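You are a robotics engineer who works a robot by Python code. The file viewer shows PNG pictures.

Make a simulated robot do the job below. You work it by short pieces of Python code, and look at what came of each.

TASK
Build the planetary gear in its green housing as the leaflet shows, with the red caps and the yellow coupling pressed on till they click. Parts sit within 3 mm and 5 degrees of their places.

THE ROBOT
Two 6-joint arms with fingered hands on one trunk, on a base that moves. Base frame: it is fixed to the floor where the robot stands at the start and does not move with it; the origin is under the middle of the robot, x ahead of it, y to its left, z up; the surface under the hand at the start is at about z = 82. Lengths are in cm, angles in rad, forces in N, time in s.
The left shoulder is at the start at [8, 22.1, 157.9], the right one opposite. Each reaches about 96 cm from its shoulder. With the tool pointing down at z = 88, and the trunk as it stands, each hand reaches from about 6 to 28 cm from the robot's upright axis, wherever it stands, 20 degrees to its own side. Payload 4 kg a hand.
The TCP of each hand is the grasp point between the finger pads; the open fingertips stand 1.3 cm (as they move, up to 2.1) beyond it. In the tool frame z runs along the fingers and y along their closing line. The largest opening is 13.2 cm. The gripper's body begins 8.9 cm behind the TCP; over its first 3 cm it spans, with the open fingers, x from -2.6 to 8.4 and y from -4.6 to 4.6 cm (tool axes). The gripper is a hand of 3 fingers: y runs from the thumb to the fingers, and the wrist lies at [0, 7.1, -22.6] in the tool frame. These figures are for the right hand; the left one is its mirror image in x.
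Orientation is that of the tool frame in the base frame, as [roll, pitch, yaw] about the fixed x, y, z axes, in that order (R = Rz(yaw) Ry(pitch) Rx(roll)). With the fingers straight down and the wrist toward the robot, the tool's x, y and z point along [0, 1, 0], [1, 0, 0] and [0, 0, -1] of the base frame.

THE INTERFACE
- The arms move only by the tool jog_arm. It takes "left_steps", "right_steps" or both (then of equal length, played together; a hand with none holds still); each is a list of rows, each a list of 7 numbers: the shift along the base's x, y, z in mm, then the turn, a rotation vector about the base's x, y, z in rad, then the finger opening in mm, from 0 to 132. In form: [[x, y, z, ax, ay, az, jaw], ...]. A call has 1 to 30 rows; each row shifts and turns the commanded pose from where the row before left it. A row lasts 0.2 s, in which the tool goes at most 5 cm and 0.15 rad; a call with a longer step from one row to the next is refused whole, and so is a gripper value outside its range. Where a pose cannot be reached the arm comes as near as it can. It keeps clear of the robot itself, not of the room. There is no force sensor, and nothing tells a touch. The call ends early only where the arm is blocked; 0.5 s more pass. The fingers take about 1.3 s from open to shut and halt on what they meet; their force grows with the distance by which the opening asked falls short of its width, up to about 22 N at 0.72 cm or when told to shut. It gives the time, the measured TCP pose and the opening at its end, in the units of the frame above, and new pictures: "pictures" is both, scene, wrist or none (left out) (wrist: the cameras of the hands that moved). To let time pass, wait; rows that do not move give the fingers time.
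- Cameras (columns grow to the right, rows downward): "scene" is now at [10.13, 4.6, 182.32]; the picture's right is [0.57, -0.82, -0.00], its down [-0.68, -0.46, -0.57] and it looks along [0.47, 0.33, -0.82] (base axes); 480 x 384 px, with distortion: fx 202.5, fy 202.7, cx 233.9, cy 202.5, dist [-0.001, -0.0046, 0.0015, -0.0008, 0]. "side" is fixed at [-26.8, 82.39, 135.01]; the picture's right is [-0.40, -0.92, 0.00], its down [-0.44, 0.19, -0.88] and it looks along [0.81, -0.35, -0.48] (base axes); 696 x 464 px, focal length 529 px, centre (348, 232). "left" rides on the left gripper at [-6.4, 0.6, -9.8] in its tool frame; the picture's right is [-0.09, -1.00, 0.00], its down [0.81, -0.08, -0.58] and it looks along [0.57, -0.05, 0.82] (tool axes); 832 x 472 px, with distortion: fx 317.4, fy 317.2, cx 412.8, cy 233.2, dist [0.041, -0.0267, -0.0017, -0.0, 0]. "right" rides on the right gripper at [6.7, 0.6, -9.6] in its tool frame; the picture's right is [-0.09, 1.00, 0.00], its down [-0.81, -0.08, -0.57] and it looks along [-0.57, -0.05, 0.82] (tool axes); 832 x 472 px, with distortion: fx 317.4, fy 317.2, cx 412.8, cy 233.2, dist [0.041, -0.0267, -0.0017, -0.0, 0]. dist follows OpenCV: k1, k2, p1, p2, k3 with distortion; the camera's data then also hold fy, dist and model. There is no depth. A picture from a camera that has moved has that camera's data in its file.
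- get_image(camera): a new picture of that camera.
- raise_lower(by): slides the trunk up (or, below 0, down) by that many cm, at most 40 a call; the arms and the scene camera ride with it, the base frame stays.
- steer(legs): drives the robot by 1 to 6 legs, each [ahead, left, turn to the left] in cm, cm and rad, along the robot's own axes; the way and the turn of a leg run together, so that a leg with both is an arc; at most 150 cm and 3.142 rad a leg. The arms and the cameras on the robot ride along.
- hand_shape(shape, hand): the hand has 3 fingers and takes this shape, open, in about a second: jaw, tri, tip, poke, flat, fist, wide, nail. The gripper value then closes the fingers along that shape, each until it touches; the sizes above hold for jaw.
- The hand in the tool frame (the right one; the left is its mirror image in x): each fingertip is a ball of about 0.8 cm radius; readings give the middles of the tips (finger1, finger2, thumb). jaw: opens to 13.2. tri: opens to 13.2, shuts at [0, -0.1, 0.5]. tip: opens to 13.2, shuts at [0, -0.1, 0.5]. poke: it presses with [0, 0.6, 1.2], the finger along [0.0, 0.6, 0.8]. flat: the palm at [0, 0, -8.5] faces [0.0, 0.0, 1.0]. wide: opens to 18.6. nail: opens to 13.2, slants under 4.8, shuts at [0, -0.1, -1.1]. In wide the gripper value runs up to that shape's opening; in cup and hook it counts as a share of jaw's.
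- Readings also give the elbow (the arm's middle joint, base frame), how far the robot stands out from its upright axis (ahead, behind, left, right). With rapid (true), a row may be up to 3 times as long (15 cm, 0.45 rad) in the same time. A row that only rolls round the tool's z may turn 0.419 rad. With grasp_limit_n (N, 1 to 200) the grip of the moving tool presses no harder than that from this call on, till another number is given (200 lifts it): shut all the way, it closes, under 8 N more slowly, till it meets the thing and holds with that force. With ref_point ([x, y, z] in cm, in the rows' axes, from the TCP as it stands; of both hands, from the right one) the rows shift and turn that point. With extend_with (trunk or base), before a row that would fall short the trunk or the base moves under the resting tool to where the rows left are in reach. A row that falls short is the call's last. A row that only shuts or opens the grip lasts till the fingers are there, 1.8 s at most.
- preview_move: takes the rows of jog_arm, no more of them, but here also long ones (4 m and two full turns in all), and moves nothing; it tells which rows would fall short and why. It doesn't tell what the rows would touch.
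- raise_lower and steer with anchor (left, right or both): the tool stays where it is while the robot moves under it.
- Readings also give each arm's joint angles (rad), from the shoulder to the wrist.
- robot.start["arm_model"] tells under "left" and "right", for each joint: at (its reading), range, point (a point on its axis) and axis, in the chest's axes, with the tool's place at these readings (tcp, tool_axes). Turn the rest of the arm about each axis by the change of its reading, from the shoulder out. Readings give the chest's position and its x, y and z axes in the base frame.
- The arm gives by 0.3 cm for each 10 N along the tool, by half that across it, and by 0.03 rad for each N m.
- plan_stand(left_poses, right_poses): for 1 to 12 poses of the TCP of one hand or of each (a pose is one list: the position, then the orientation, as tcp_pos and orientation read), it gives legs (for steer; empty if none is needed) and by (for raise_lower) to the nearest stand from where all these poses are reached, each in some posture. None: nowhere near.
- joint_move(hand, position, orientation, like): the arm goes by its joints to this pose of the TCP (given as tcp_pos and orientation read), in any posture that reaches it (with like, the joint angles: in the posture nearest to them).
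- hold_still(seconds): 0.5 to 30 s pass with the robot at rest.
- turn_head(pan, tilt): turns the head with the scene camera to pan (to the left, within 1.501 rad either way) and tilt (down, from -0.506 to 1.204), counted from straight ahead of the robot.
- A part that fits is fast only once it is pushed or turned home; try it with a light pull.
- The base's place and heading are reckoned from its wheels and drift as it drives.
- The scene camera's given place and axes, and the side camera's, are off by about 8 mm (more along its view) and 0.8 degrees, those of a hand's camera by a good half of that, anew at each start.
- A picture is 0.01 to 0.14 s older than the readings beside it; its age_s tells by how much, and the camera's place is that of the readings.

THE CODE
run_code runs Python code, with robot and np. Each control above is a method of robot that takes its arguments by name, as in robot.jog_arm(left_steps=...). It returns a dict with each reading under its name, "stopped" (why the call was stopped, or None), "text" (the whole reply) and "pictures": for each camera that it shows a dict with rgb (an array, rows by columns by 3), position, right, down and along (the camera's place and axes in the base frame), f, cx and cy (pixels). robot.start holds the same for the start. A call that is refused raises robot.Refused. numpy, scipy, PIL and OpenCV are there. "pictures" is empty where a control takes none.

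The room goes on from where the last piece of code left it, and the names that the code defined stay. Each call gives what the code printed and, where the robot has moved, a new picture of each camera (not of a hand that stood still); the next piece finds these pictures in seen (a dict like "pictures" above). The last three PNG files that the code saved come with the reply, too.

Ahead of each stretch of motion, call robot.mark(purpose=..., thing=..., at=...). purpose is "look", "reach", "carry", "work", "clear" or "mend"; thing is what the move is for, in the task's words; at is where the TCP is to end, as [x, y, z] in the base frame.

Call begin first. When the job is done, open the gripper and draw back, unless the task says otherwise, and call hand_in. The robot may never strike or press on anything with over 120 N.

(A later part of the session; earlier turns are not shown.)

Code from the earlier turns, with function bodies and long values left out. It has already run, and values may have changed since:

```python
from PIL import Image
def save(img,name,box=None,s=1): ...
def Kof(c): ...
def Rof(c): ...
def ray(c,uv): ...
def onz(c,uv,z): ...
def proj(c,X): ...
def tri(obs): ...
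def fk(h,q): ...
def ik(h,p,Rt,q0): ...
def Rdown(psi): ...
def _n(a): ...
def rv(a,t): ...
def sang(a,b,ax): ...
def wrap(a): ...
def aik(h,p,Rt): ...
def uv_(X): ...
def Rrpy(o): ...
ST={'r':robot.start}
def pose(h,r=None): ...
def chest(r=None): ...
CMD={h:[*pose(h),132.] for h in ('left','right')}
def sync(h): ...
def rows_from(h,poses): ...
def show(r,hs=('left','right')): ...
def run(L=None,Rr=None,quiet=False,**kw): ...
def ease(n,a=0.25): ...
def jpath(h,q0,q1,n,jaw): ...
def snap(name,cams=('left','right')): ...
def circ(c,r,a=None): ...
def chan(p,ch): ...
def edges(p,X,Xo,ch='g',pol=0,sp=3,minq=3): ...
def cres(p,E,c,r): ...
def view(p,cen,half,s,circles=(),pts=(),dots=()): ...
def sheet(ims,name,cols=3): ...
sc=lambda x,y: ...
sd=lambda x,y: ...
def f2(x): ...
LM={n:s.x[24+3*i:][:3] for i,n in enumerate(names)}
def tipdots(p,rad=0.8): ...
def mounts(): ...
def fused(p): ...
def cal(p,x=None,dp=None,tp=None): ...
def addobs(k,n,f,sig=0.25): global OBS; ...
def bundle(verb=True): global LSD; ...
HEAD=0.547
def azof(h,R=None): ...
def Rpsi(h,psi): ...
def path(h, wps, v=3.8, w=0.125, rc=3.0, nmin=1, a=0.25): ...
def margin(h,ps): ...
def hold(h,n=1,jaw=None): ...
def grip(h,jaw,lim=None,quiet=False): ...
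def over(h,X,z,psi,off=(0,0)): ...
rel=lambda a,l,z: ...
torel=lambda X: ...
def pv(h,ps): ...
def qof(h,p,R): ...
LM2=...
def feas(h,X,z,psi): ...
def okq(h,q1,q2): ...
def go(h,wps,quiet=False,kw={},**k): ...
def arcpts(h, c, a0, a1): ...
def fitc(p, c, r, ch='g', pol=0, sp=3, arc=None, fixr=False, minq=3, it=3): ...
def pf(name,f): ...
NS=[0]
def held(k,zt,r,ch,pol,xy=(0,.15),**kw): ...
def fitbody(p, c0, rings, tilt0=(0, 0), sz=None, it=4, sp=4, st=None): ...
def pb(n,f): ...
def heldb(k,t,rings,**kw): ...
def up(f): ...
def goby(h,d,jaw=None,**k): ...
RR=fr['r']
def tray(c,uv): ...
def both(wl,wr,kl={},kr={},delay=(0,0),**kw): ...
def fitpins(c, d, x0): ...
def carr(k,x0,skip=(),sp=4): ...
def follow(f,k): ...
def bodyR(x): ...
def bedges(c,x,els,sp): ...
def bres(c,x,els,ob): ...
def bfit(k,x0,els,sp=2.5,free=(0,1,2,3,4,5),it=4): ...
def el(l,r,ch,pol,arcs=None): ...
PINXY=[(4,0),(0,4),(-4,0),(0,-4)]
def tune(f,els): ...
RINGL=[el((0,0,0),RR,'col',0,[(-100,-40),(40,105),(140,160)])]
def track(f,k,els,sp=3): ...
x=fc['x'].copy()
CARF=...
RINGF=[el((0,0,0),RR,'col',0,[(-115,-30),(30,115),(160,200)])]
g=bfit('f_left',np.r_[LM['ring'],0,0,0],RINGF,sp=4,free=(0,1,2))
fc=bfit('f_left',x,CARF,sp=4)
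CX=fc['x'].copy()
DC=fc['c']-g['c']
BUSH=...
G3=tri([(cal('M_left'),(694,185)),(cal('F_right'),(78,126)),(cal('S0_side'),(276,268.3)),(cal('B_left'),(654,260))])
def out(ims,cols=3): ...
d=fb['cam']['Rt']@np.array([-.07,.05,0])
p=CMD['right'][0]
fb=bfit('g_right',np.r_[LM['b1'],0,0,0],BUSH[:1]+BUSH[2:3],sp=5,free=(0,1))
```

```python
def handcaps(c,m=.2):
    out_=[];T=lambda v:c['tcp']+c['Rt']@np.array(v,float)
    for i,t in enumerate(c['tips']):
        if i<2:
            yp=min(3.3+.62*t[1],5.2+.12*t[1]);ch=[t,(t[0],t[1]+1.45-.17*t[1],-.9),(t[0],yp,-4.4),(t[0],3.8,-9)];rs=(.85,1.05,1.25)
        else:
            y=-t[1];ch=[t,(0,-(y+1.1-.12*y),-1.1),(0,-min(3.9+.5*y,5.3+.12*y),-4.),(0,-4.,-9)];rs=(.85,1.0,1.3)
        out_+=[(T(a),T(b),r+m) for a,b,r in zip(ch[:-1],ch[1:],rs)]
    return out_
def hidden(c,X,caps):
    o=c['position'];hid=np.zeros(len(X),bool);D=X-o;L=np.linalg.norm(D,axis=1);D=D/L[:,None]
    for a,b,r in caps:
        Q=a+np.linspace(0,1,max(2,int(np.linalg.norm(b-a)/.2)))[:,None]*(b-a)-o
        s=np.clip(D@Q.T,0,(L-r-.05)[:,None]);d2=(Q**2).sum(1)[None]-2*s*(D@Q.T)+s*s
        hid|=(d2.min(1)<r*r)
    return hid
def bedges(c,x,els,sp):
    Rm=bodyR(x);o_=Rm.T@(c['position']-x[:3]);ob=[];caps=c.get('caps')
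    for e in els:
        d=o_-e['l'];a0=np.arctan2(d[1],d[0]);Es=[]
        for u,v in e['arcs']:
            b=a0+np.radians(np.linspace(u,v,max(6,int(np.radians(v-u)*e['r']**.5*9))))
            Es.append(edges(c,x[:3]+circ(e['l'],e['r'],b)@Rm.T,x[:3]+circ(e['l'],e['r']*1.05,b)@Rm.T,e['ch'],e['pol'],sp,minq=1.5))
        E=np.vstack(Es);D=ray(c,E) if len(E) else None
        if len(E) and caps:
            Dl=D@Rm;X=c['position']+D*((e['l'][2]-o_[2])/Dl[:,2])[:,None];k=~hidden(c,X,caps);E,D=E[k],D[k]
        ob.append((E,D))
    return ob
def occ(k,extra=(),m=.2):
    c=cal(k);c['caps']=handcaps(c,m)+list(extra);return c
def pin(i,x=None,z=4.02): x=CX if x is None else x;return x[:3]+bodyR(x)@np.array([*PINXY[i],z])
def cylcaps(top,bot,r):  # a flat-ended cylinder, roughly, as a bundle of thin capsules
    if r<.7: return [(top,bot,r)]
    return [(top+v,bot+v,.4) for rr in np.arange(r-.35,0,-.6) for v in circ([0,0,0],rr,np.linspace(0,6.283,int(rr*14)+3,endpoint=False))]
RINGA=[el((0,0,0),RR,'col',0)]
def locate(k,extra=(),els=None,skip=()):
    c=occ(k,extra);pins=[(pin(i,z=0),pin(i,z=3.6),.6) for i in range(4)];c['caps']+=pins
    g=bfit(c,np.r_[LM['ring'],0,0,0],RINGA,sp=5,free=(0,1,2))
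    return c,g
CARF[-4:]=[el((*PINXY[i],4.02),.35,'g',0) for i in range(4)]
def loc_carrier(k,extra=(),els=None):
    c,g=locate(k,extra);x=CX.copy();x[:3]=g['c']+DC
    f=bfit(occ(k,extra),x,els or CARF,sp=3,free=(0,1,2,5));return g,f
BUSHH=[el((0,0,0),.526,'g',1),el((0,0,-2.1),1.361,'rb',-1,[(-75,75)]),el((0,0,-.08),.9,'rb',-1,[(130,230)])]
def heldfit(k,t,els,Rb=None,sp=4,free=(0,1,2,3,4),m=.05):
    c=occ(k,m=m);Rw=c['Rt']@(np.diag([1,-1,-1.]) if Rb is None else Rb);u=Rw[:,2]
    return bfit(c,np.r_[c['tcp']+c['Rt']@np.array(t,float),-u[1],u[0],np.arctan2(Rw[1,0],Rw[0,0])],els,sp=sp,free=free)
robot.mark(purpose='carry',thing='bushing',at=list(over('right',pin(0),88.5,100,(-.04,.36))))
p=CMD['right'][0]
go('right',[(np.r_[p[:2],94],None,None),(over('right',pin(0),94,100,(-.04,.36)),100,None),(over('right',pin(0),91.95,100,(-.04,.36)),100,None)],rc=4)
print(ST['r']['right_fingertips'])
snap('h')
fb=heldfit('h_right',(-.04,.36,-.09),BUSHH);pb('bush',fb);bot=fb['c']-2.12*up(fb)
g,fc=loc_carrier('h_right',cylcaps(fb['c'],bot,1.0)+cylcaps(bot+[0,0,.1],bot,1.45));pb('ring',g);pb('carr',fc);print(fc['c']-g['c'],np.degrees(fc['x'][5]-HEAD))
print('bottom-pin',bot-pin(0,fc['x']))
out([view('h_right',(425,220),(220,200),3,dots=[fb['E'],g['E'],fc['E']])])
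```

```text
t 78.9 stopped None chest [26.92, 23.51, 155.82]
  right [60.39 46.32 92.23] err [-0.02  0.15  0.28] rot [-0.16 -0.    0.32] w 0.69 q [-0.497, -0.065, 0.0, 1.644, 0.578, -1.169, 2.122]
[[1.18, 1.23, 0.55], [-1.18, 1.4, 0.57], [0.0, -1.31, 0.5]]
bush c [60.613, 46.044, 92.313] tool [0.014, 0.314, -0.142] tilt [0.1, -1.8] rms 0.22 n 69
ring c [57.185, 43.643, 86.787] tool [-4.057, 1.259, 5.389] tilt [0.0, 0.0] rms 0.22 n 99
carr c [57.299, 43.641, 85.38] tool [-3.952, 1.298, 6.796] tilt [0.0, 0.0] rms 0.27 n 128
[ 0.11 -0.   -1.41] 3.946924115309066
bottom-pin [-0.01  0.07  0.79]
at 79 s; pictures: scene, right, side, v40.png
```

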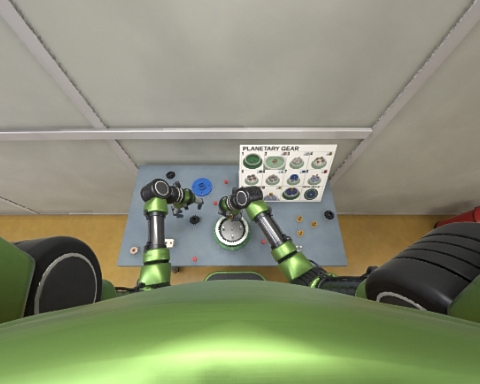

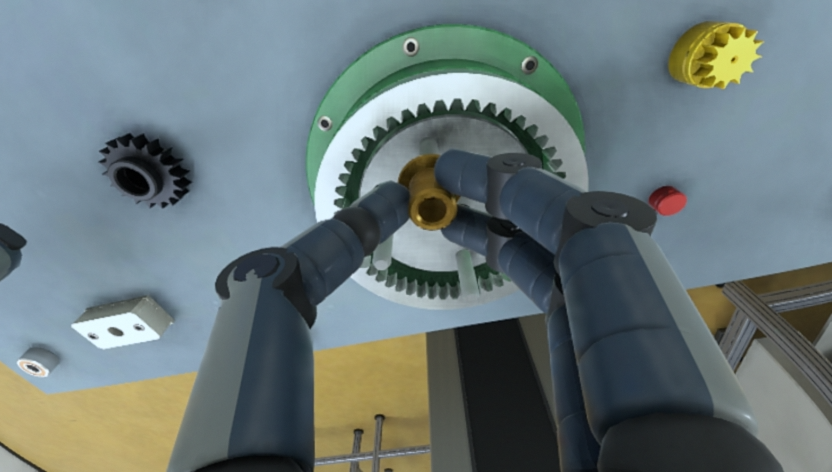

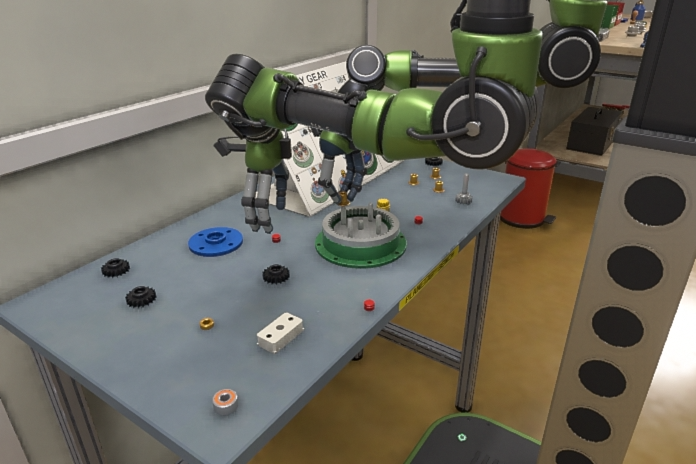

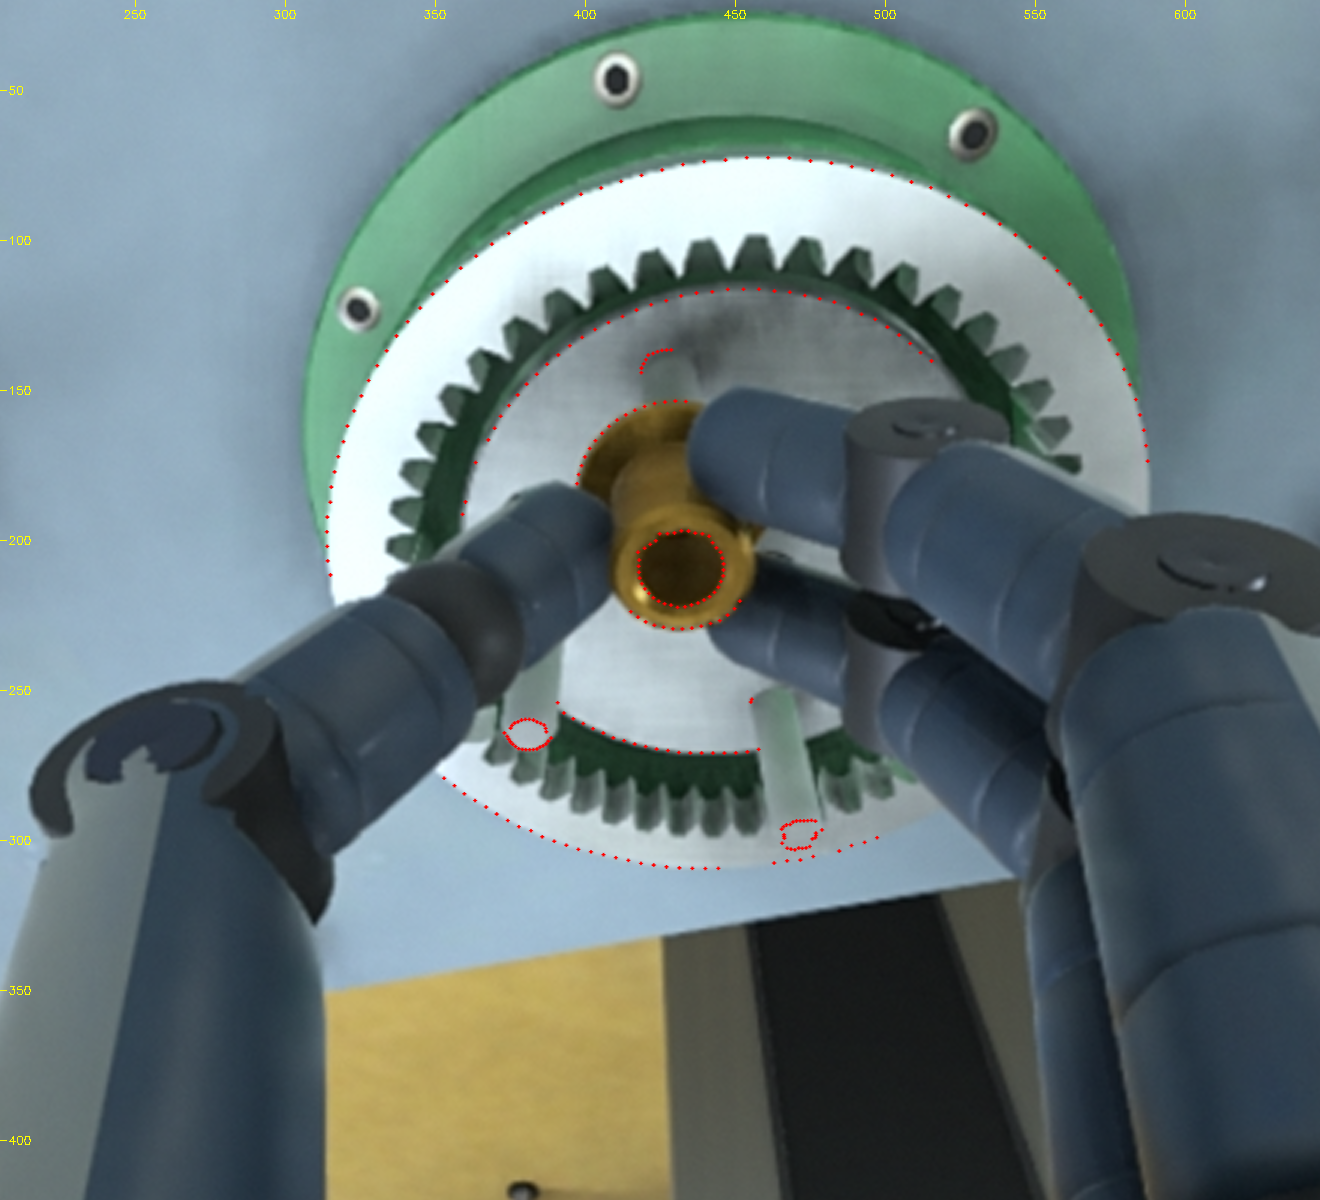

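```python
d=pin(0,fc['x'])-bot;p=CMD['right'][0];CX[5]=(CX[5]+fc['x'][5])/2
go('right',[(p+[d[0],d[1],-.3],None,None),(p+[d[0],d[1],d[2]-.7],None,None)],v=.5,rc=.2)
snap('i',['right'])
fb=heldfit('i_right',fb['t'],BUSHH,fb['Rb']);pb('bush',fb);bot=fb['c']-2.12*up(fb)
g,fc=loc_carrier('i_right',cylcaps(fb['c'],bot,1.0)+cylcaps(bot+[0,0,.1],bot,1.45));print(fc['c']-g['c'],np.degrees(fc['x'][5]-HEAD))
print('bottom-pin',bot-pin(0,fc['x']))
```

```text
t 80.3 stopped None chest [26.9, 23.52, 155.82]
  right [60.53 46.32 90.55] err [0.11 0.22 0.09] rot [-0.12 -0.11  0.32] w 0.72 q [-0.496, -0.059, 0.0, 1.593, 0.588, -1.133, 2.093]
bush c [60.638, 46.006, 90.736] tool [-0.005, 0.347, -0.128] tilt [0.5, -2.6] rms 0.21 n 68
[ 0.12  0.02 -1.39] 4.311153303525127
bottom-pin [ 0.04  0.04 -0.72]
at 80 s; pictures: scene, right, side
```

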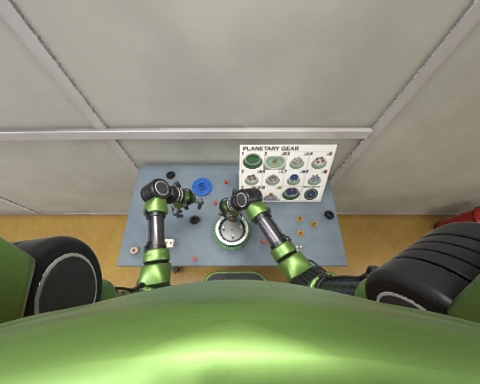

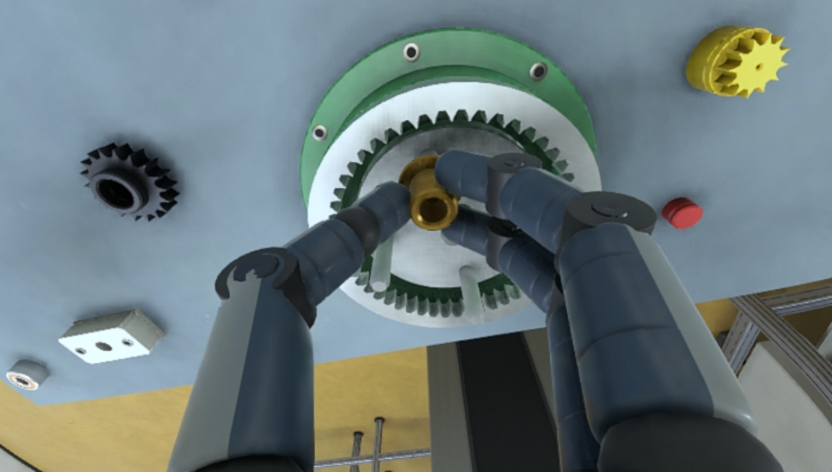

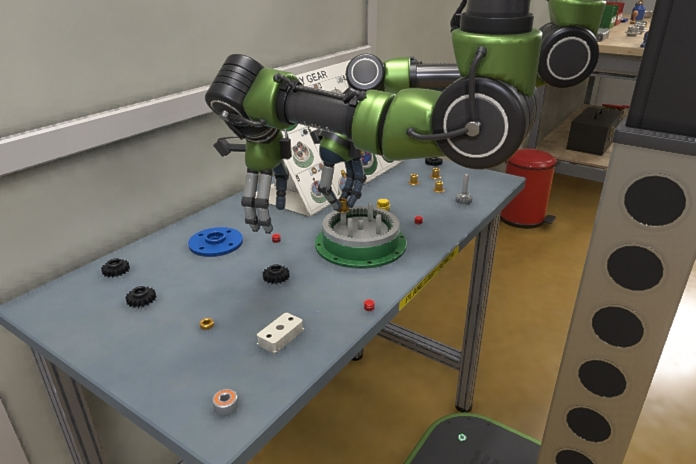

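```python
CMD['right'][0]=CMD['right'][0]+np.array([.07,.14,.08])
def release_on_pin(h,dz,jaw,v=.9):
    ps=path(h,[(CMD[h][0]+[0,0,dz],None,None)],v=v)
    return run(**{'L' if h=='left' else 'Rr':ps+[(ps[-1][0],ps[-1][1],ps[-1][2]),(ps[-1][0],ps[-1][1],jaw)]})
def fetch_bush(n,psi):
    p=CMD['right'][0];tg=over('right',LM[n],83.95,psi,(0,.28))
    robot.mark(purpose='reach',thing='bushing',at=list(tg))
    go('right',[(np.r_[p[:2],93],None,None),(np.r_[tg[:2],91],psi,30),(tg,psi,28)],rc=3)
    r=run(Rr=hold('right',1,0),grasp_limit_n=5,quiet=True);print(r['right_fingertips'],r['right_width'])
def carry_bush(i,psi,k,off=(0,.33)):
    p=CMD['right'][0]
    robot.mark(purpose='carry',thing='bushing',at=list(over('right',pin(i),88.5,psi,off)))
    go('right',[(np.r_[p[:2],93.5],None,None),(over('right',pin(i),93.5,psi,off),psi,None),(over('right',pin(i),91.9,psi,off),psi,None)],rc=4)
    print(ST['r']['right_fingertips'])
    return look_bush(i,k,(off[0],off[1],-.12))
DONE=[]
def carr_els():
    return [e for j,e in enumerate(CARF) if not(3<=j<7 and j-3 in DONE)]
def look_bush(i,k,t,Rb=None):
    snap(k,['right']);k+='_right'
    fb=heldfit(k,t,BUSHH,Rb);pb('bush',fb);bot=fb['c']-2.12*up(fb)
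    ex=cylcaps(fb['c'],bot,1.0)+cylcaps(bot+[0,0,.1],bot,1.45)
    for j in DONE: ex+=cylcaps(pin(j,z=2.0),pin(j,z=0),1.0)+cylcaps(pin(j,z=.1),pin(j,z=0),1.45)
    g,fc=loc_carrier(k,ex,carr_els());print('carrier',fc['c']-g['c'],np.degrees(fc['x'][5]-HEAD),fc['rms'],len(fc['E']))
    d=pin(i,fc['x'])-bot;print('pin-bottom',d)
    cir=[(pin(j,fc['x'],2.12),.88) for j in DONE]+[(pin(j,fc['x'],.25),1.36) for j in DONE]
    out([view(k,(425,180),(220,180),3,cir,dots=[fb['E'],g['E'],fc['E']])])
    return fb,fc,d
release_on_pin('right',-2.05,26);DONE.append(0)
snap('j',['right'])
out([view('j_right',(425,200),(120,100),3,[(pin(0,z=2.12),.88),(pin(0,z=.25),1.36),(pin(0),.35)])])
```

```text
t 82.4 stopped None chest [26.8, 23.67, 156.0]
  right [60.33 46.09 88.5 ] err [-0.16 -0.15  0.01] rot [-0.12 -0.11  0.32] w 2.63 q [-0.496, -0.052, 0.0, 1.522, 0.607, -1.077, 2.054]
at 82 s; pictures: scene, right, side, v41.png
```

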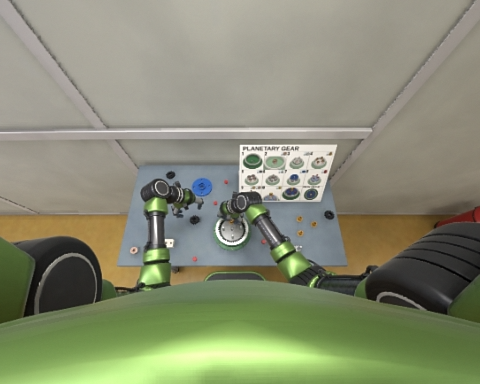

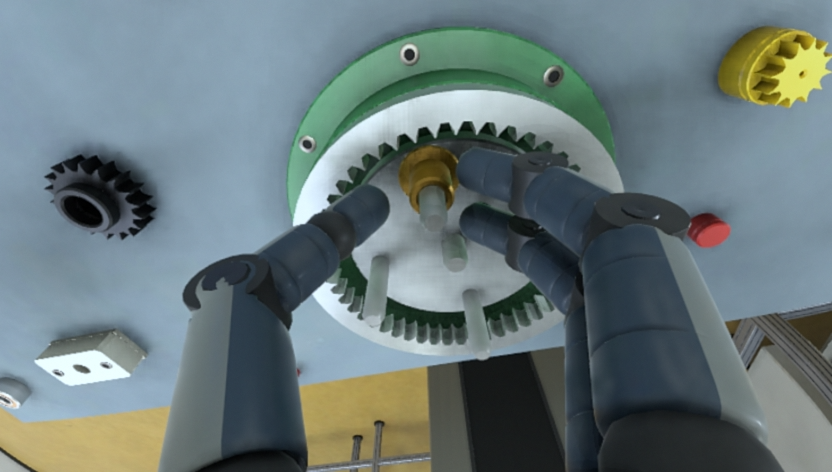

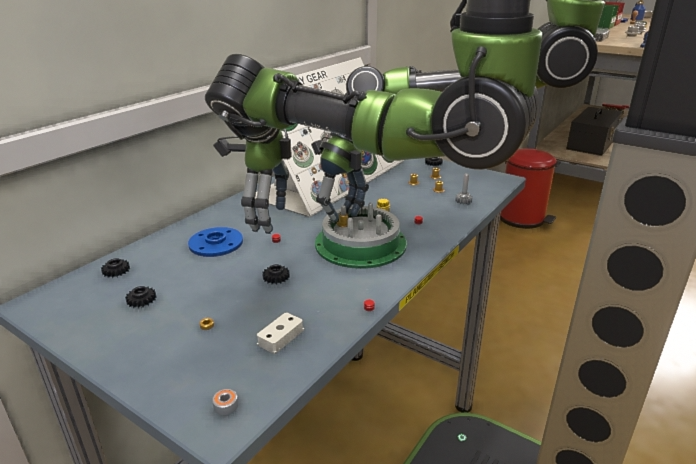

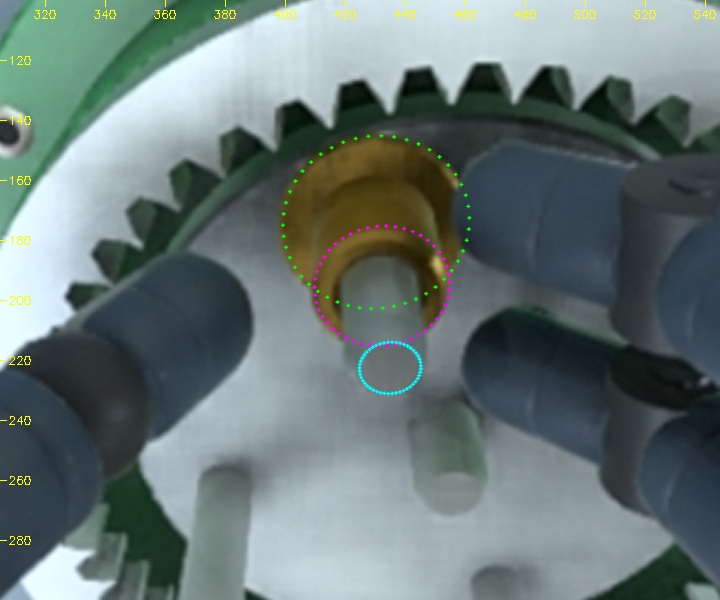

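```python
fetch_bush('b2',105)
snap('k',['right'])
fb=heldfit('k_right',(0,.33,-.1),BUSHH);pb('bush',fb)
assert fb['rms']<.5 and ST['r']['right_width']>.5
fb,fc,d=carry_bush(1,97,'l')
```

```text
t 86.3 stopped None chest [26.8, 23.52, 155.9]
  right [73.21 15.15 83.97] err [-0.08 -0.01  0.02] rot [0.06 0.32 0.5 ] w 3.0 q [0.565, -0.157, 0.0, 1.492, 0.66, -1.581, 1.187]
[[1.21, 1.34, 0.62], [-1.18, 1.41, 0.5], [-0.03, -1.3, 0.41]] 1.02
bush c [73.444, 14.831, 84.232] tool [0.122, 0.306, -0.258] tilt [1.4, -3.3] rms 0.28 n 68
t 91.1 stopped None chest [26.75, 23.74, 155.86]
  right [54.64 47.11 91.89] err [-0.14  0.01 -0.01] rot [-0.37 -0.1   0.3 ] w 1.03 q [-0.651, -0.101, 0.0, 1.674, 0.536, -1.108, 2.217]
[[1.21, 1.26, 0.48], [-1.23, 1.3, 0.5], [-0.03, -1.3, 0.41]]
bush c [54.871, 46.844, 91.97] tool [0.025, 0.358, -0.107] tilt [2.0, -2.4] rms 0.25 n 70
carrier [ 0.08  0.   -1.38] 3.9381044736722224 0.25930612755645704 151
pin-bottom [ 0.18 -0.06 -0.48]
at 91 s; pictures: scene, right, side, v42.png
```

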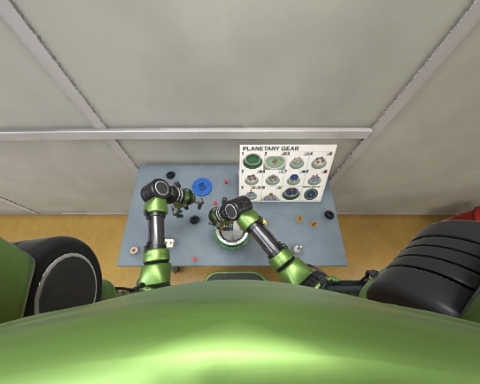

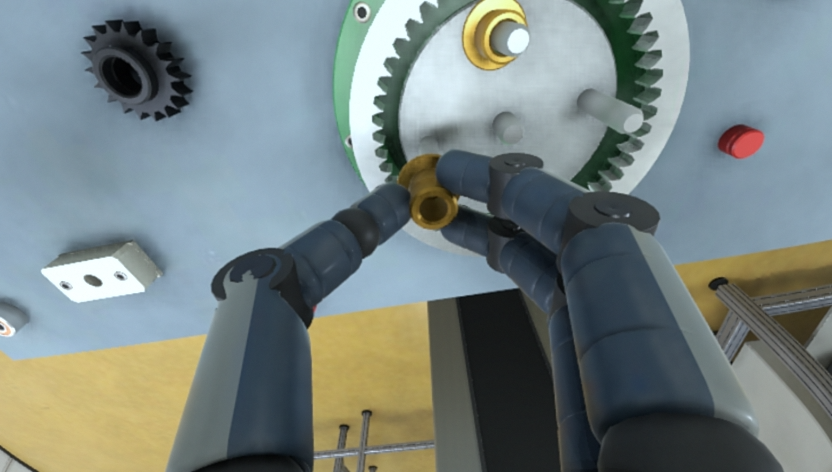

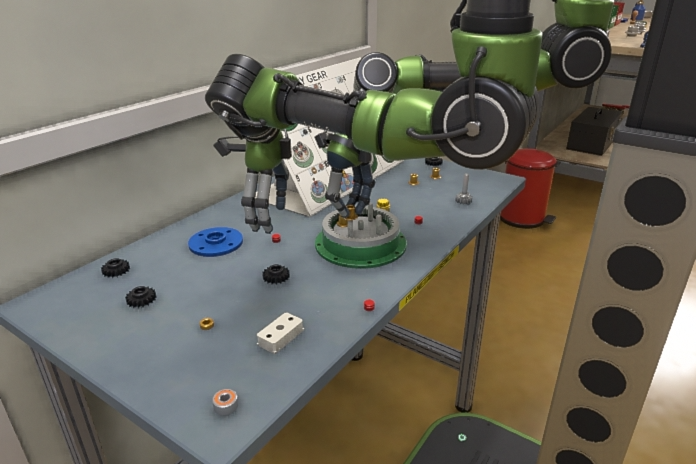

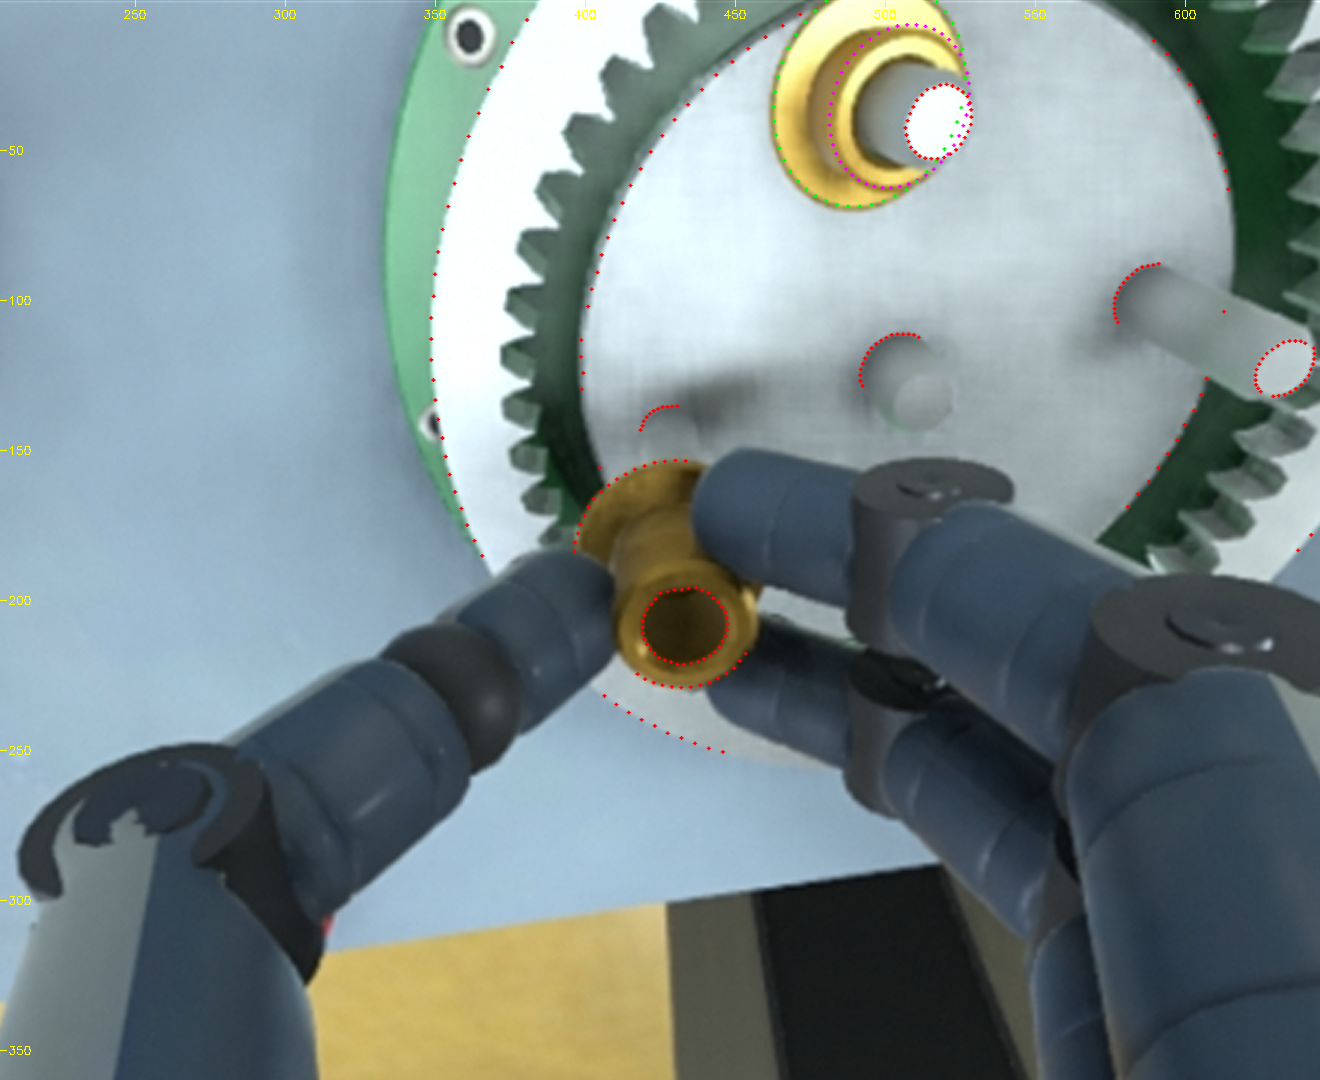

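```python
def thread(h,d,depth,slow=.8,v1=.45,v2=.9):
    p,R,j=CMD[h];lat=np.array([d[0],d[1],0]);zs=[];z=-.08
    ps=[(p+lat*.7+[0,0,-.03],R,j),(p+lat+[0,0,min(-.08,d[2]+.3)],R,j)];z=ps[-1][0][2]-p[2]
    while z>d[2]-depth+1e-6:
        rem=z-(d[2]-depth);z-=min(rem,v1 if (z>d[2]-slow or rem<1.) else v2);ps.append((p+lat+[0,0,z],R,j))
    return run(**{'L' if h=='left' else 'Rr':ps})
def place_bush(i,k):
    global fb,fc,d
    CX[5]=(CX[5]+fc['x'][5])/2
    thread('right',d,2.85);t0=fb['t'].copy()
    snap(k,['right']);f=heldfit(k+'_right',t0,BUSHH[1:],fb['Rb'],free=(0,1,2));pb('check',f)
    assert np.linalg.norm(f['t']-t0)<.45 and abs(pose('right')[0][2]-CMD['right'][0][2])<.25
    robot.mark(purpose='clear',thing='bushing',at=list(CMD['right'][0]+[0,0,4.5]))
    run(Rr=hold('right',1,26),quiet=True);DONE.append(i)
    snap(k+'2',['right'])
place_bush(1,'m')
out([view('m2_right',(425,200),(120,100),3,[(pin(1,z=2.12),.88),(pin(1,z=.25),1.36),(pin(1),.35)])])
```

```text
t 93.1 stopped None chest [26.75, 23.76, 155.86]
  right [54.99 47.19 88.69] err [0.02 0.15 0.12] rot [-0.22 -0.16  0.18] w 0.96 q [-0.644, -0.086, 0.0, 1.562, 0.567, -1.03, 2.152]
check c [55.232, 46.903, 88.919] tool [0.11, 0.344, -0.285] tilt [2.1, -2.3] rms 0.47 n 31
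at 94 s; pictures: scene, right, side, v43.png
```

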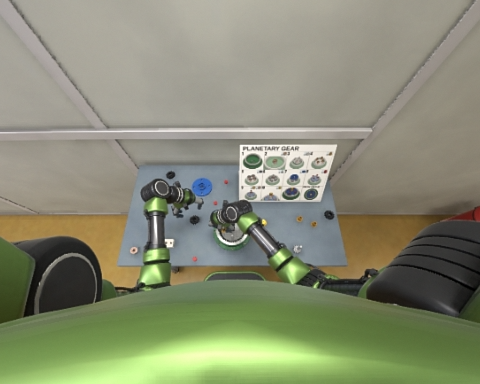

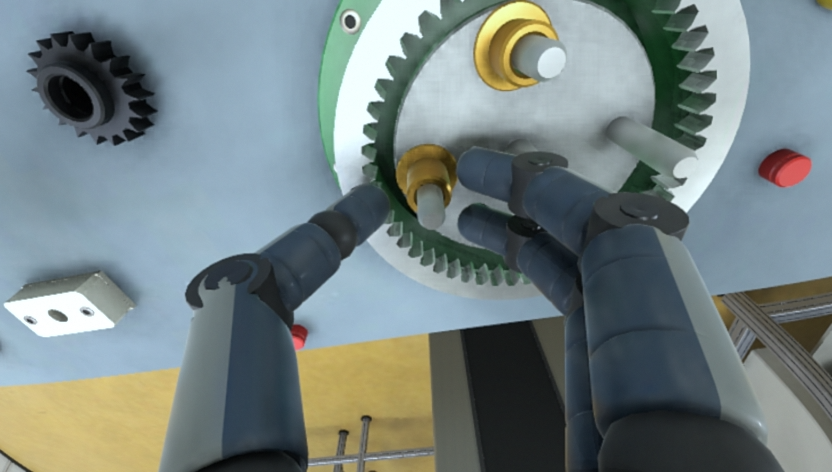

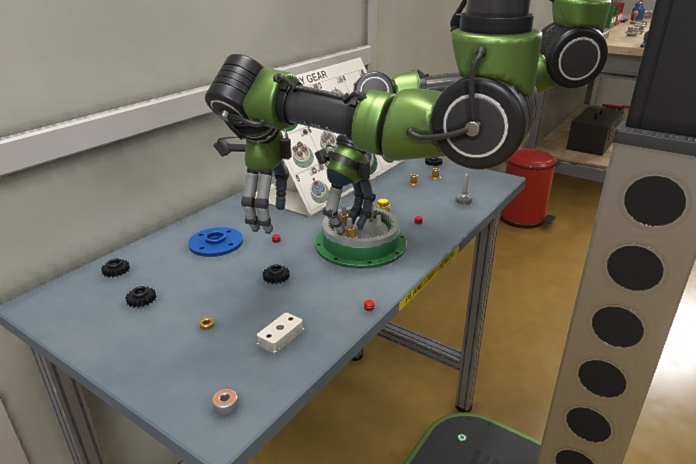

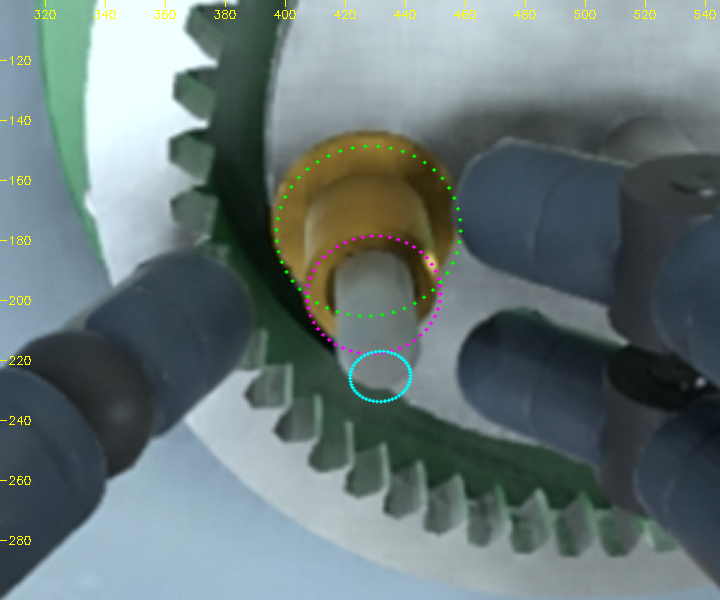

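```python
fetch_bush('b3',102)
snap('n',['right'])
fb=heldfit('n_right',(0,.33,-.1),BUSHH);pb('bush',fb)
assert fb['rms']<.5 and ST['r']['right_width']>.5
fb,fc,d=carry_bush(2,100,'o',off=(-.05,.3))
```

```text
t 97.7 stopped None chest [26.94, 23.4, 155.98]
  right [79.98 18.22 84.02] err [ 0.18 -0.12  0.07] rot [0.08 0.21 0.2 ] w 2.75 q [0.478, 0.03, 0.0, 1.295, 0.67, -1.552, 1.208]
[[1.22, 1.4, 0.52], [-1.24, 1.35, 0.48], [0.01, -1.16, 0.41]] 0.84
bush c [80.068, 17.968, 84.215] tool [0.056, 0.4, -0.323] tilt [2.0, -1.8] rms 0.27 n 67
t 102.3 stopped None chest [26.87, 23.62, 155.88]
  right [54.01 41.67 91.89] err [ 0.12  0.15 -0.01] rot [-0.04 -0.14  0.37] w 0.85 q [-0.613, -0.251, 0.0, 1.812, 0.534, -1.089, 2.217]
[[1.22, 1.4, 0.52], [-1.24, 1.35, 0.48], [0.01, -1.16, 0.41]]
bush c [54.157, 41.273, 92.147] tool [0.015, 0.407, -0.23] tilt [1.5, -1.0] rms 0.29 n 69
carrier [ 0.11  0.01 -1.39] 2.038377072645874 0.44791705718051683 146
pin-bottom [-0.26  0.   -0.66]
at 102 s; pictures: scene, right, side, v44.png
```

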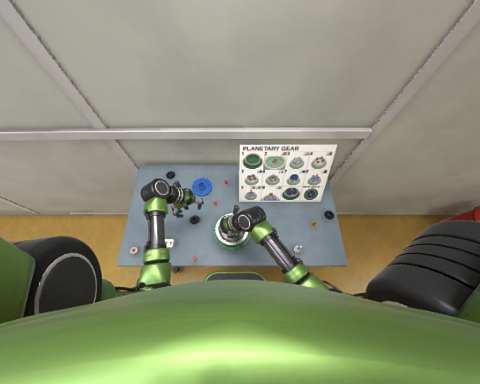

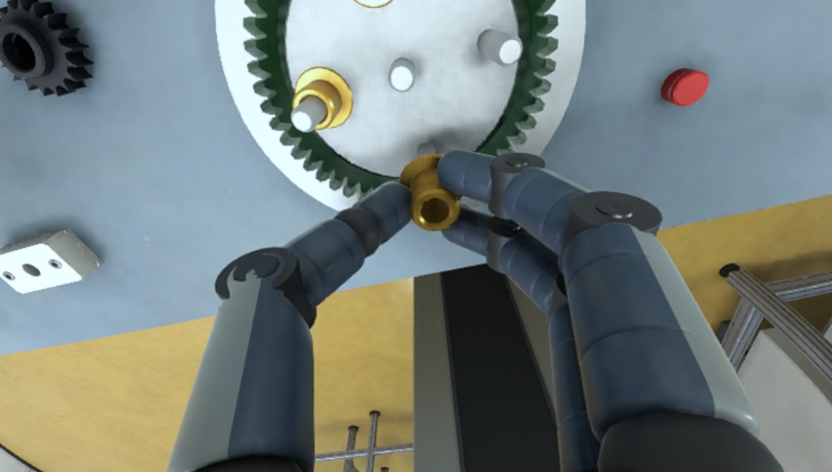

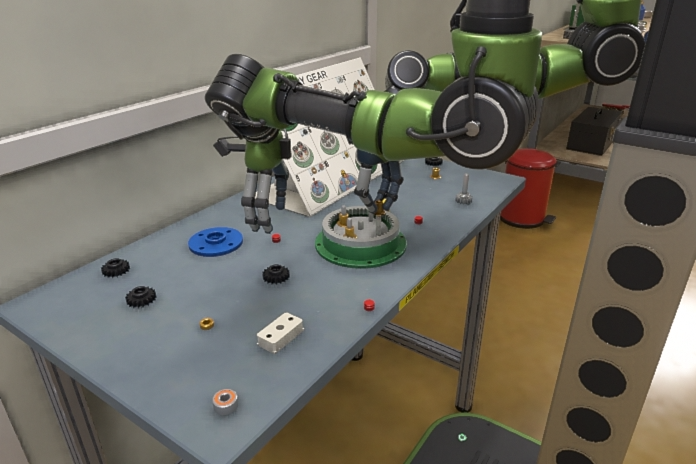

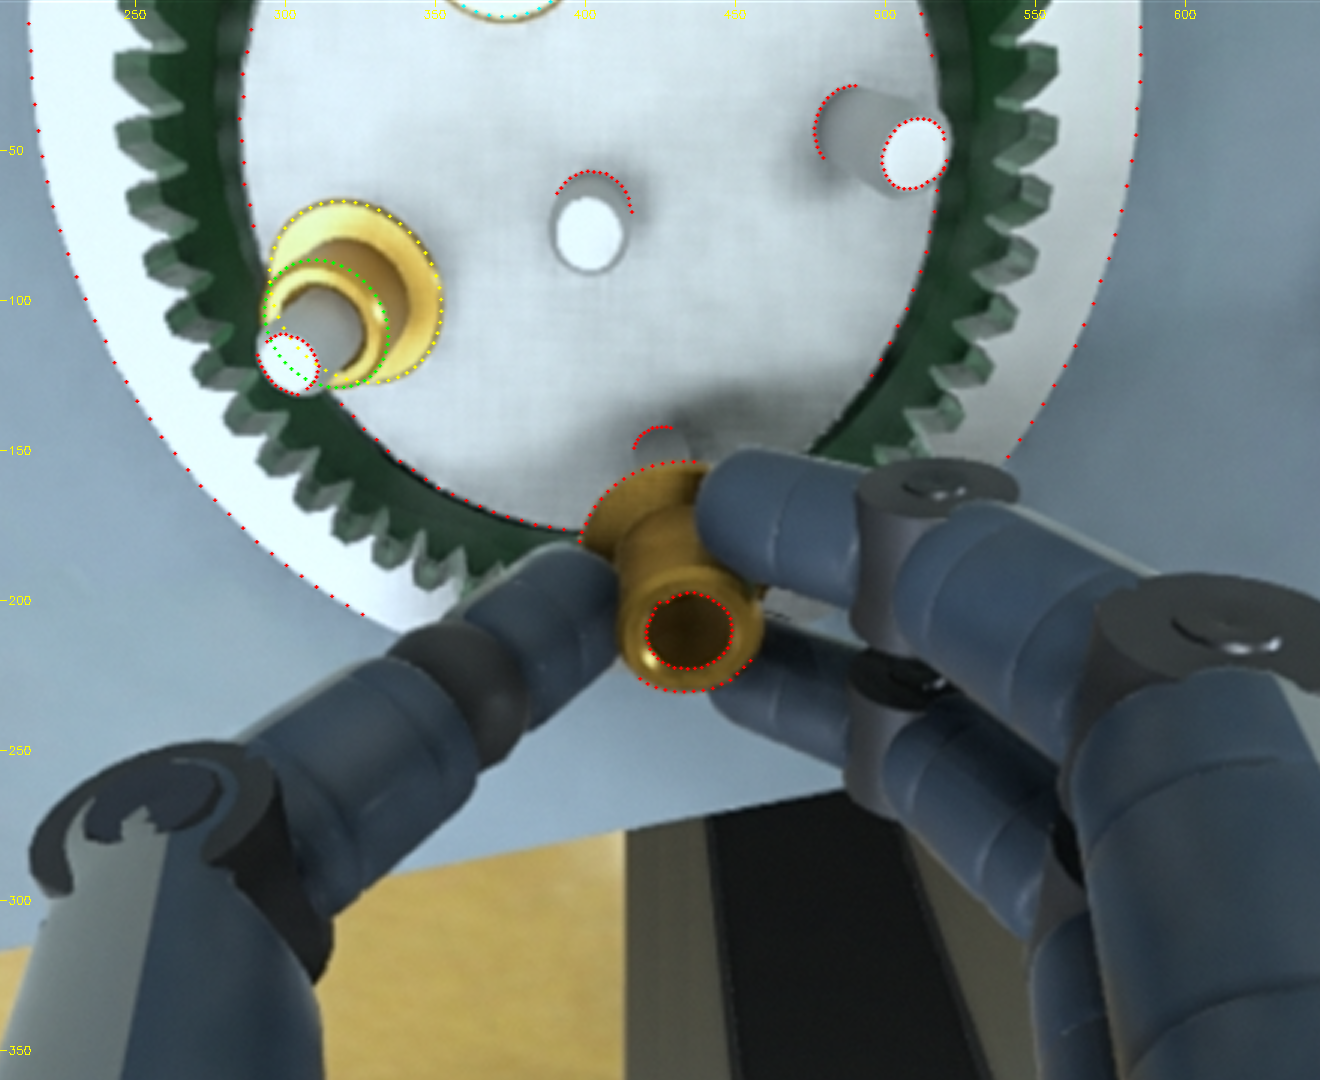

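```python
f2=bfit(fc['cam'],fc['x'],carr_els(),sp=2,free=(0,1,2,5));bot=fb['c']-2.12*up(fb);print(pin(2,f2['x'])-bot,f2['rms'])
f3=bfit(fc['cam'],fc['x'],carr_els(),sp=2);print(pin(2,f3['x'])-bot,f3['rms'],np.degrees(f3['tilt']))
d=(d+pin(2,f3['x'])-bot)/2;CX[5]=fc['x'][5]
assert np.linalg.norm((pin(2,f3['x'])-pin(2,fc['x']))[:2])<.1
place_bush(2,'p')
out([view('p2_right',(425,200),(120,100),3,[(pin(2,z=2.12),.88),(pin(2,z=.25),1.36),(pin(2),.35)])])
```

```text
[-0.26  0.   -0.66] 0.4479960507707642
[-0.26 -0.   -0.67] 0.38250657797645354 [0.23 0.04]
t 104.3 stopped None chest [26.87, 23.63, 155.88]
  right [53.68 41.65 88.39] err [0.05 0.13 0.  ] rot [-0.04 -0.14  0.37] w 0.84 q [-0.621, -0.239, 0.0, 1.7, 0.562, -0.998, 2.164]
check c [53.956, 41.272, 88.744] tool [0.082, 0.406, -0.379] tilt [1.5, -1.0] rms 0.20 n 30
at 106 s; pictures: scene, right, side, v45.png
```

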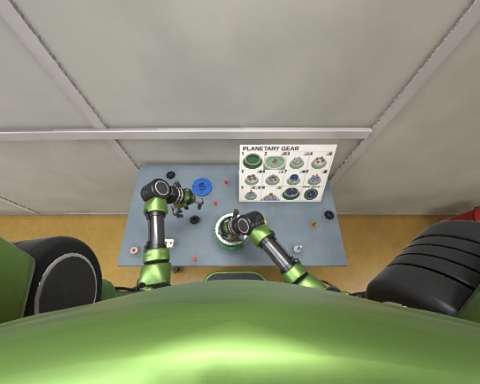

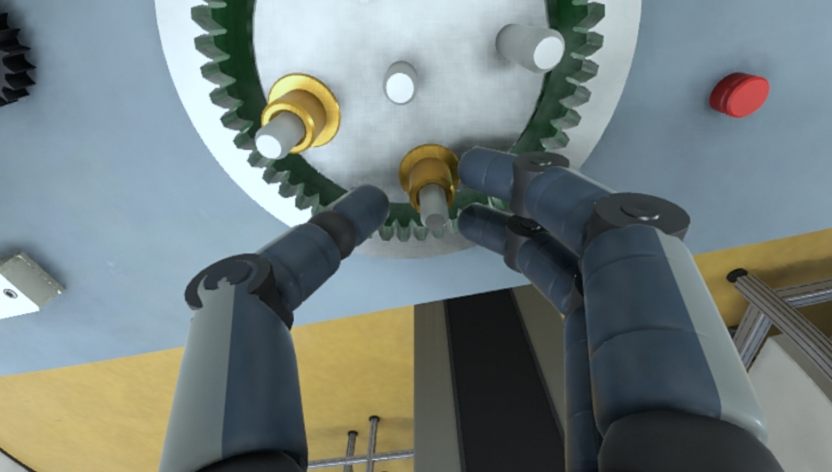

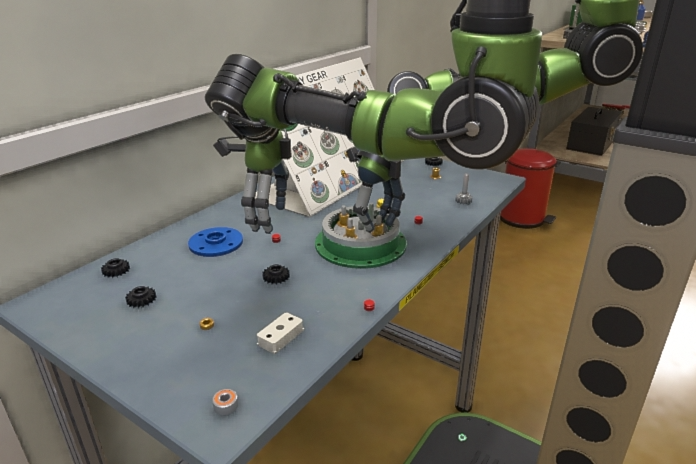

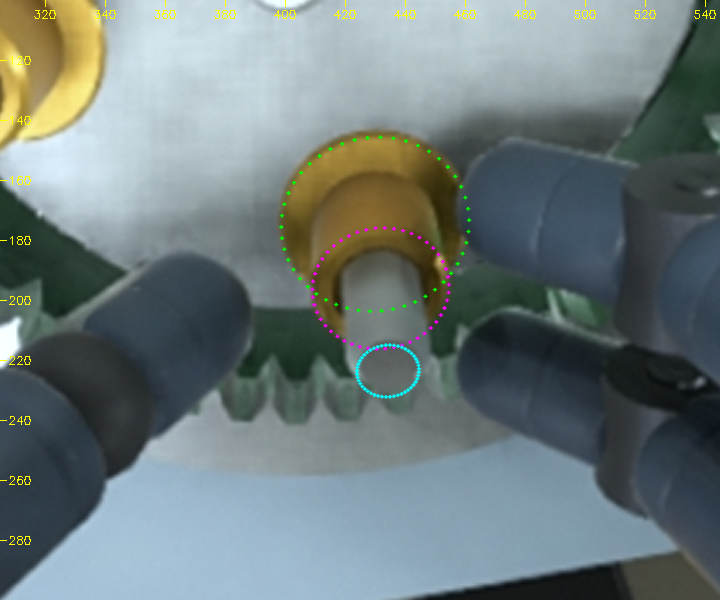

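```python
fetch_bush('b4',108)
snap('q',['right'])
fb=heldfit('q_right',(0,.33,-.1),BUSHH);pb('bush',fb)
assert fb['rms']<.5 and ST['r']['right_width']>.5
fb,fc,d=carry_bush(3,100,'r',off=(-.03,.32))
```

```text
t 109.0 stopped None chest [26.94, 23.54, 155.97]
  right [80.91 11.24 83.82] err [-0.02  0.03 -0.13] rot [0.12 0.15 0.41] w 2.73 q [0.668, 0.045, 0.0, 1.276, 0.649, -1.6, 1.138]
[[1.21, 1.27, 0.48], [-1.23, 1.51, 0.44], [-0.04, -1.25, 0.36]] 0.8
bush c [80.99, 10.854, 84.131] tool [-0.077, 0.398, -0.241] tilt [1.9, -0.1] rms 0.32 n 68
t 113.6 stopped None chest [26.86, 23.49, 156.01]
  right [59.4  40.54 91.76] err [ 0.07  0.04 -0.14] rot [-0.1  -0.16  0.37] w 0.68 q [-0.433, -0.206, 0.0, 1.77, 0.602, -1.19, 2.053]
[[1.22, 1.16, 0.62], [-1.13, 1.38, 0.52], [-0.04, -1.25, 0.36]]
bush c [59.527, 40.11, 91.995] tool [-0.04, 0.404, -0.226] tilt [2.8, -1.8] rms 0.31 n 68
carrier [ 0.02 -0.04 -1.41] 2.5565854765699703 0.2811635209638412 152
pin-bottom [-0.06 -0.02 -0.52]
at 114 s; pictures: scene, right, side, v46.png
```

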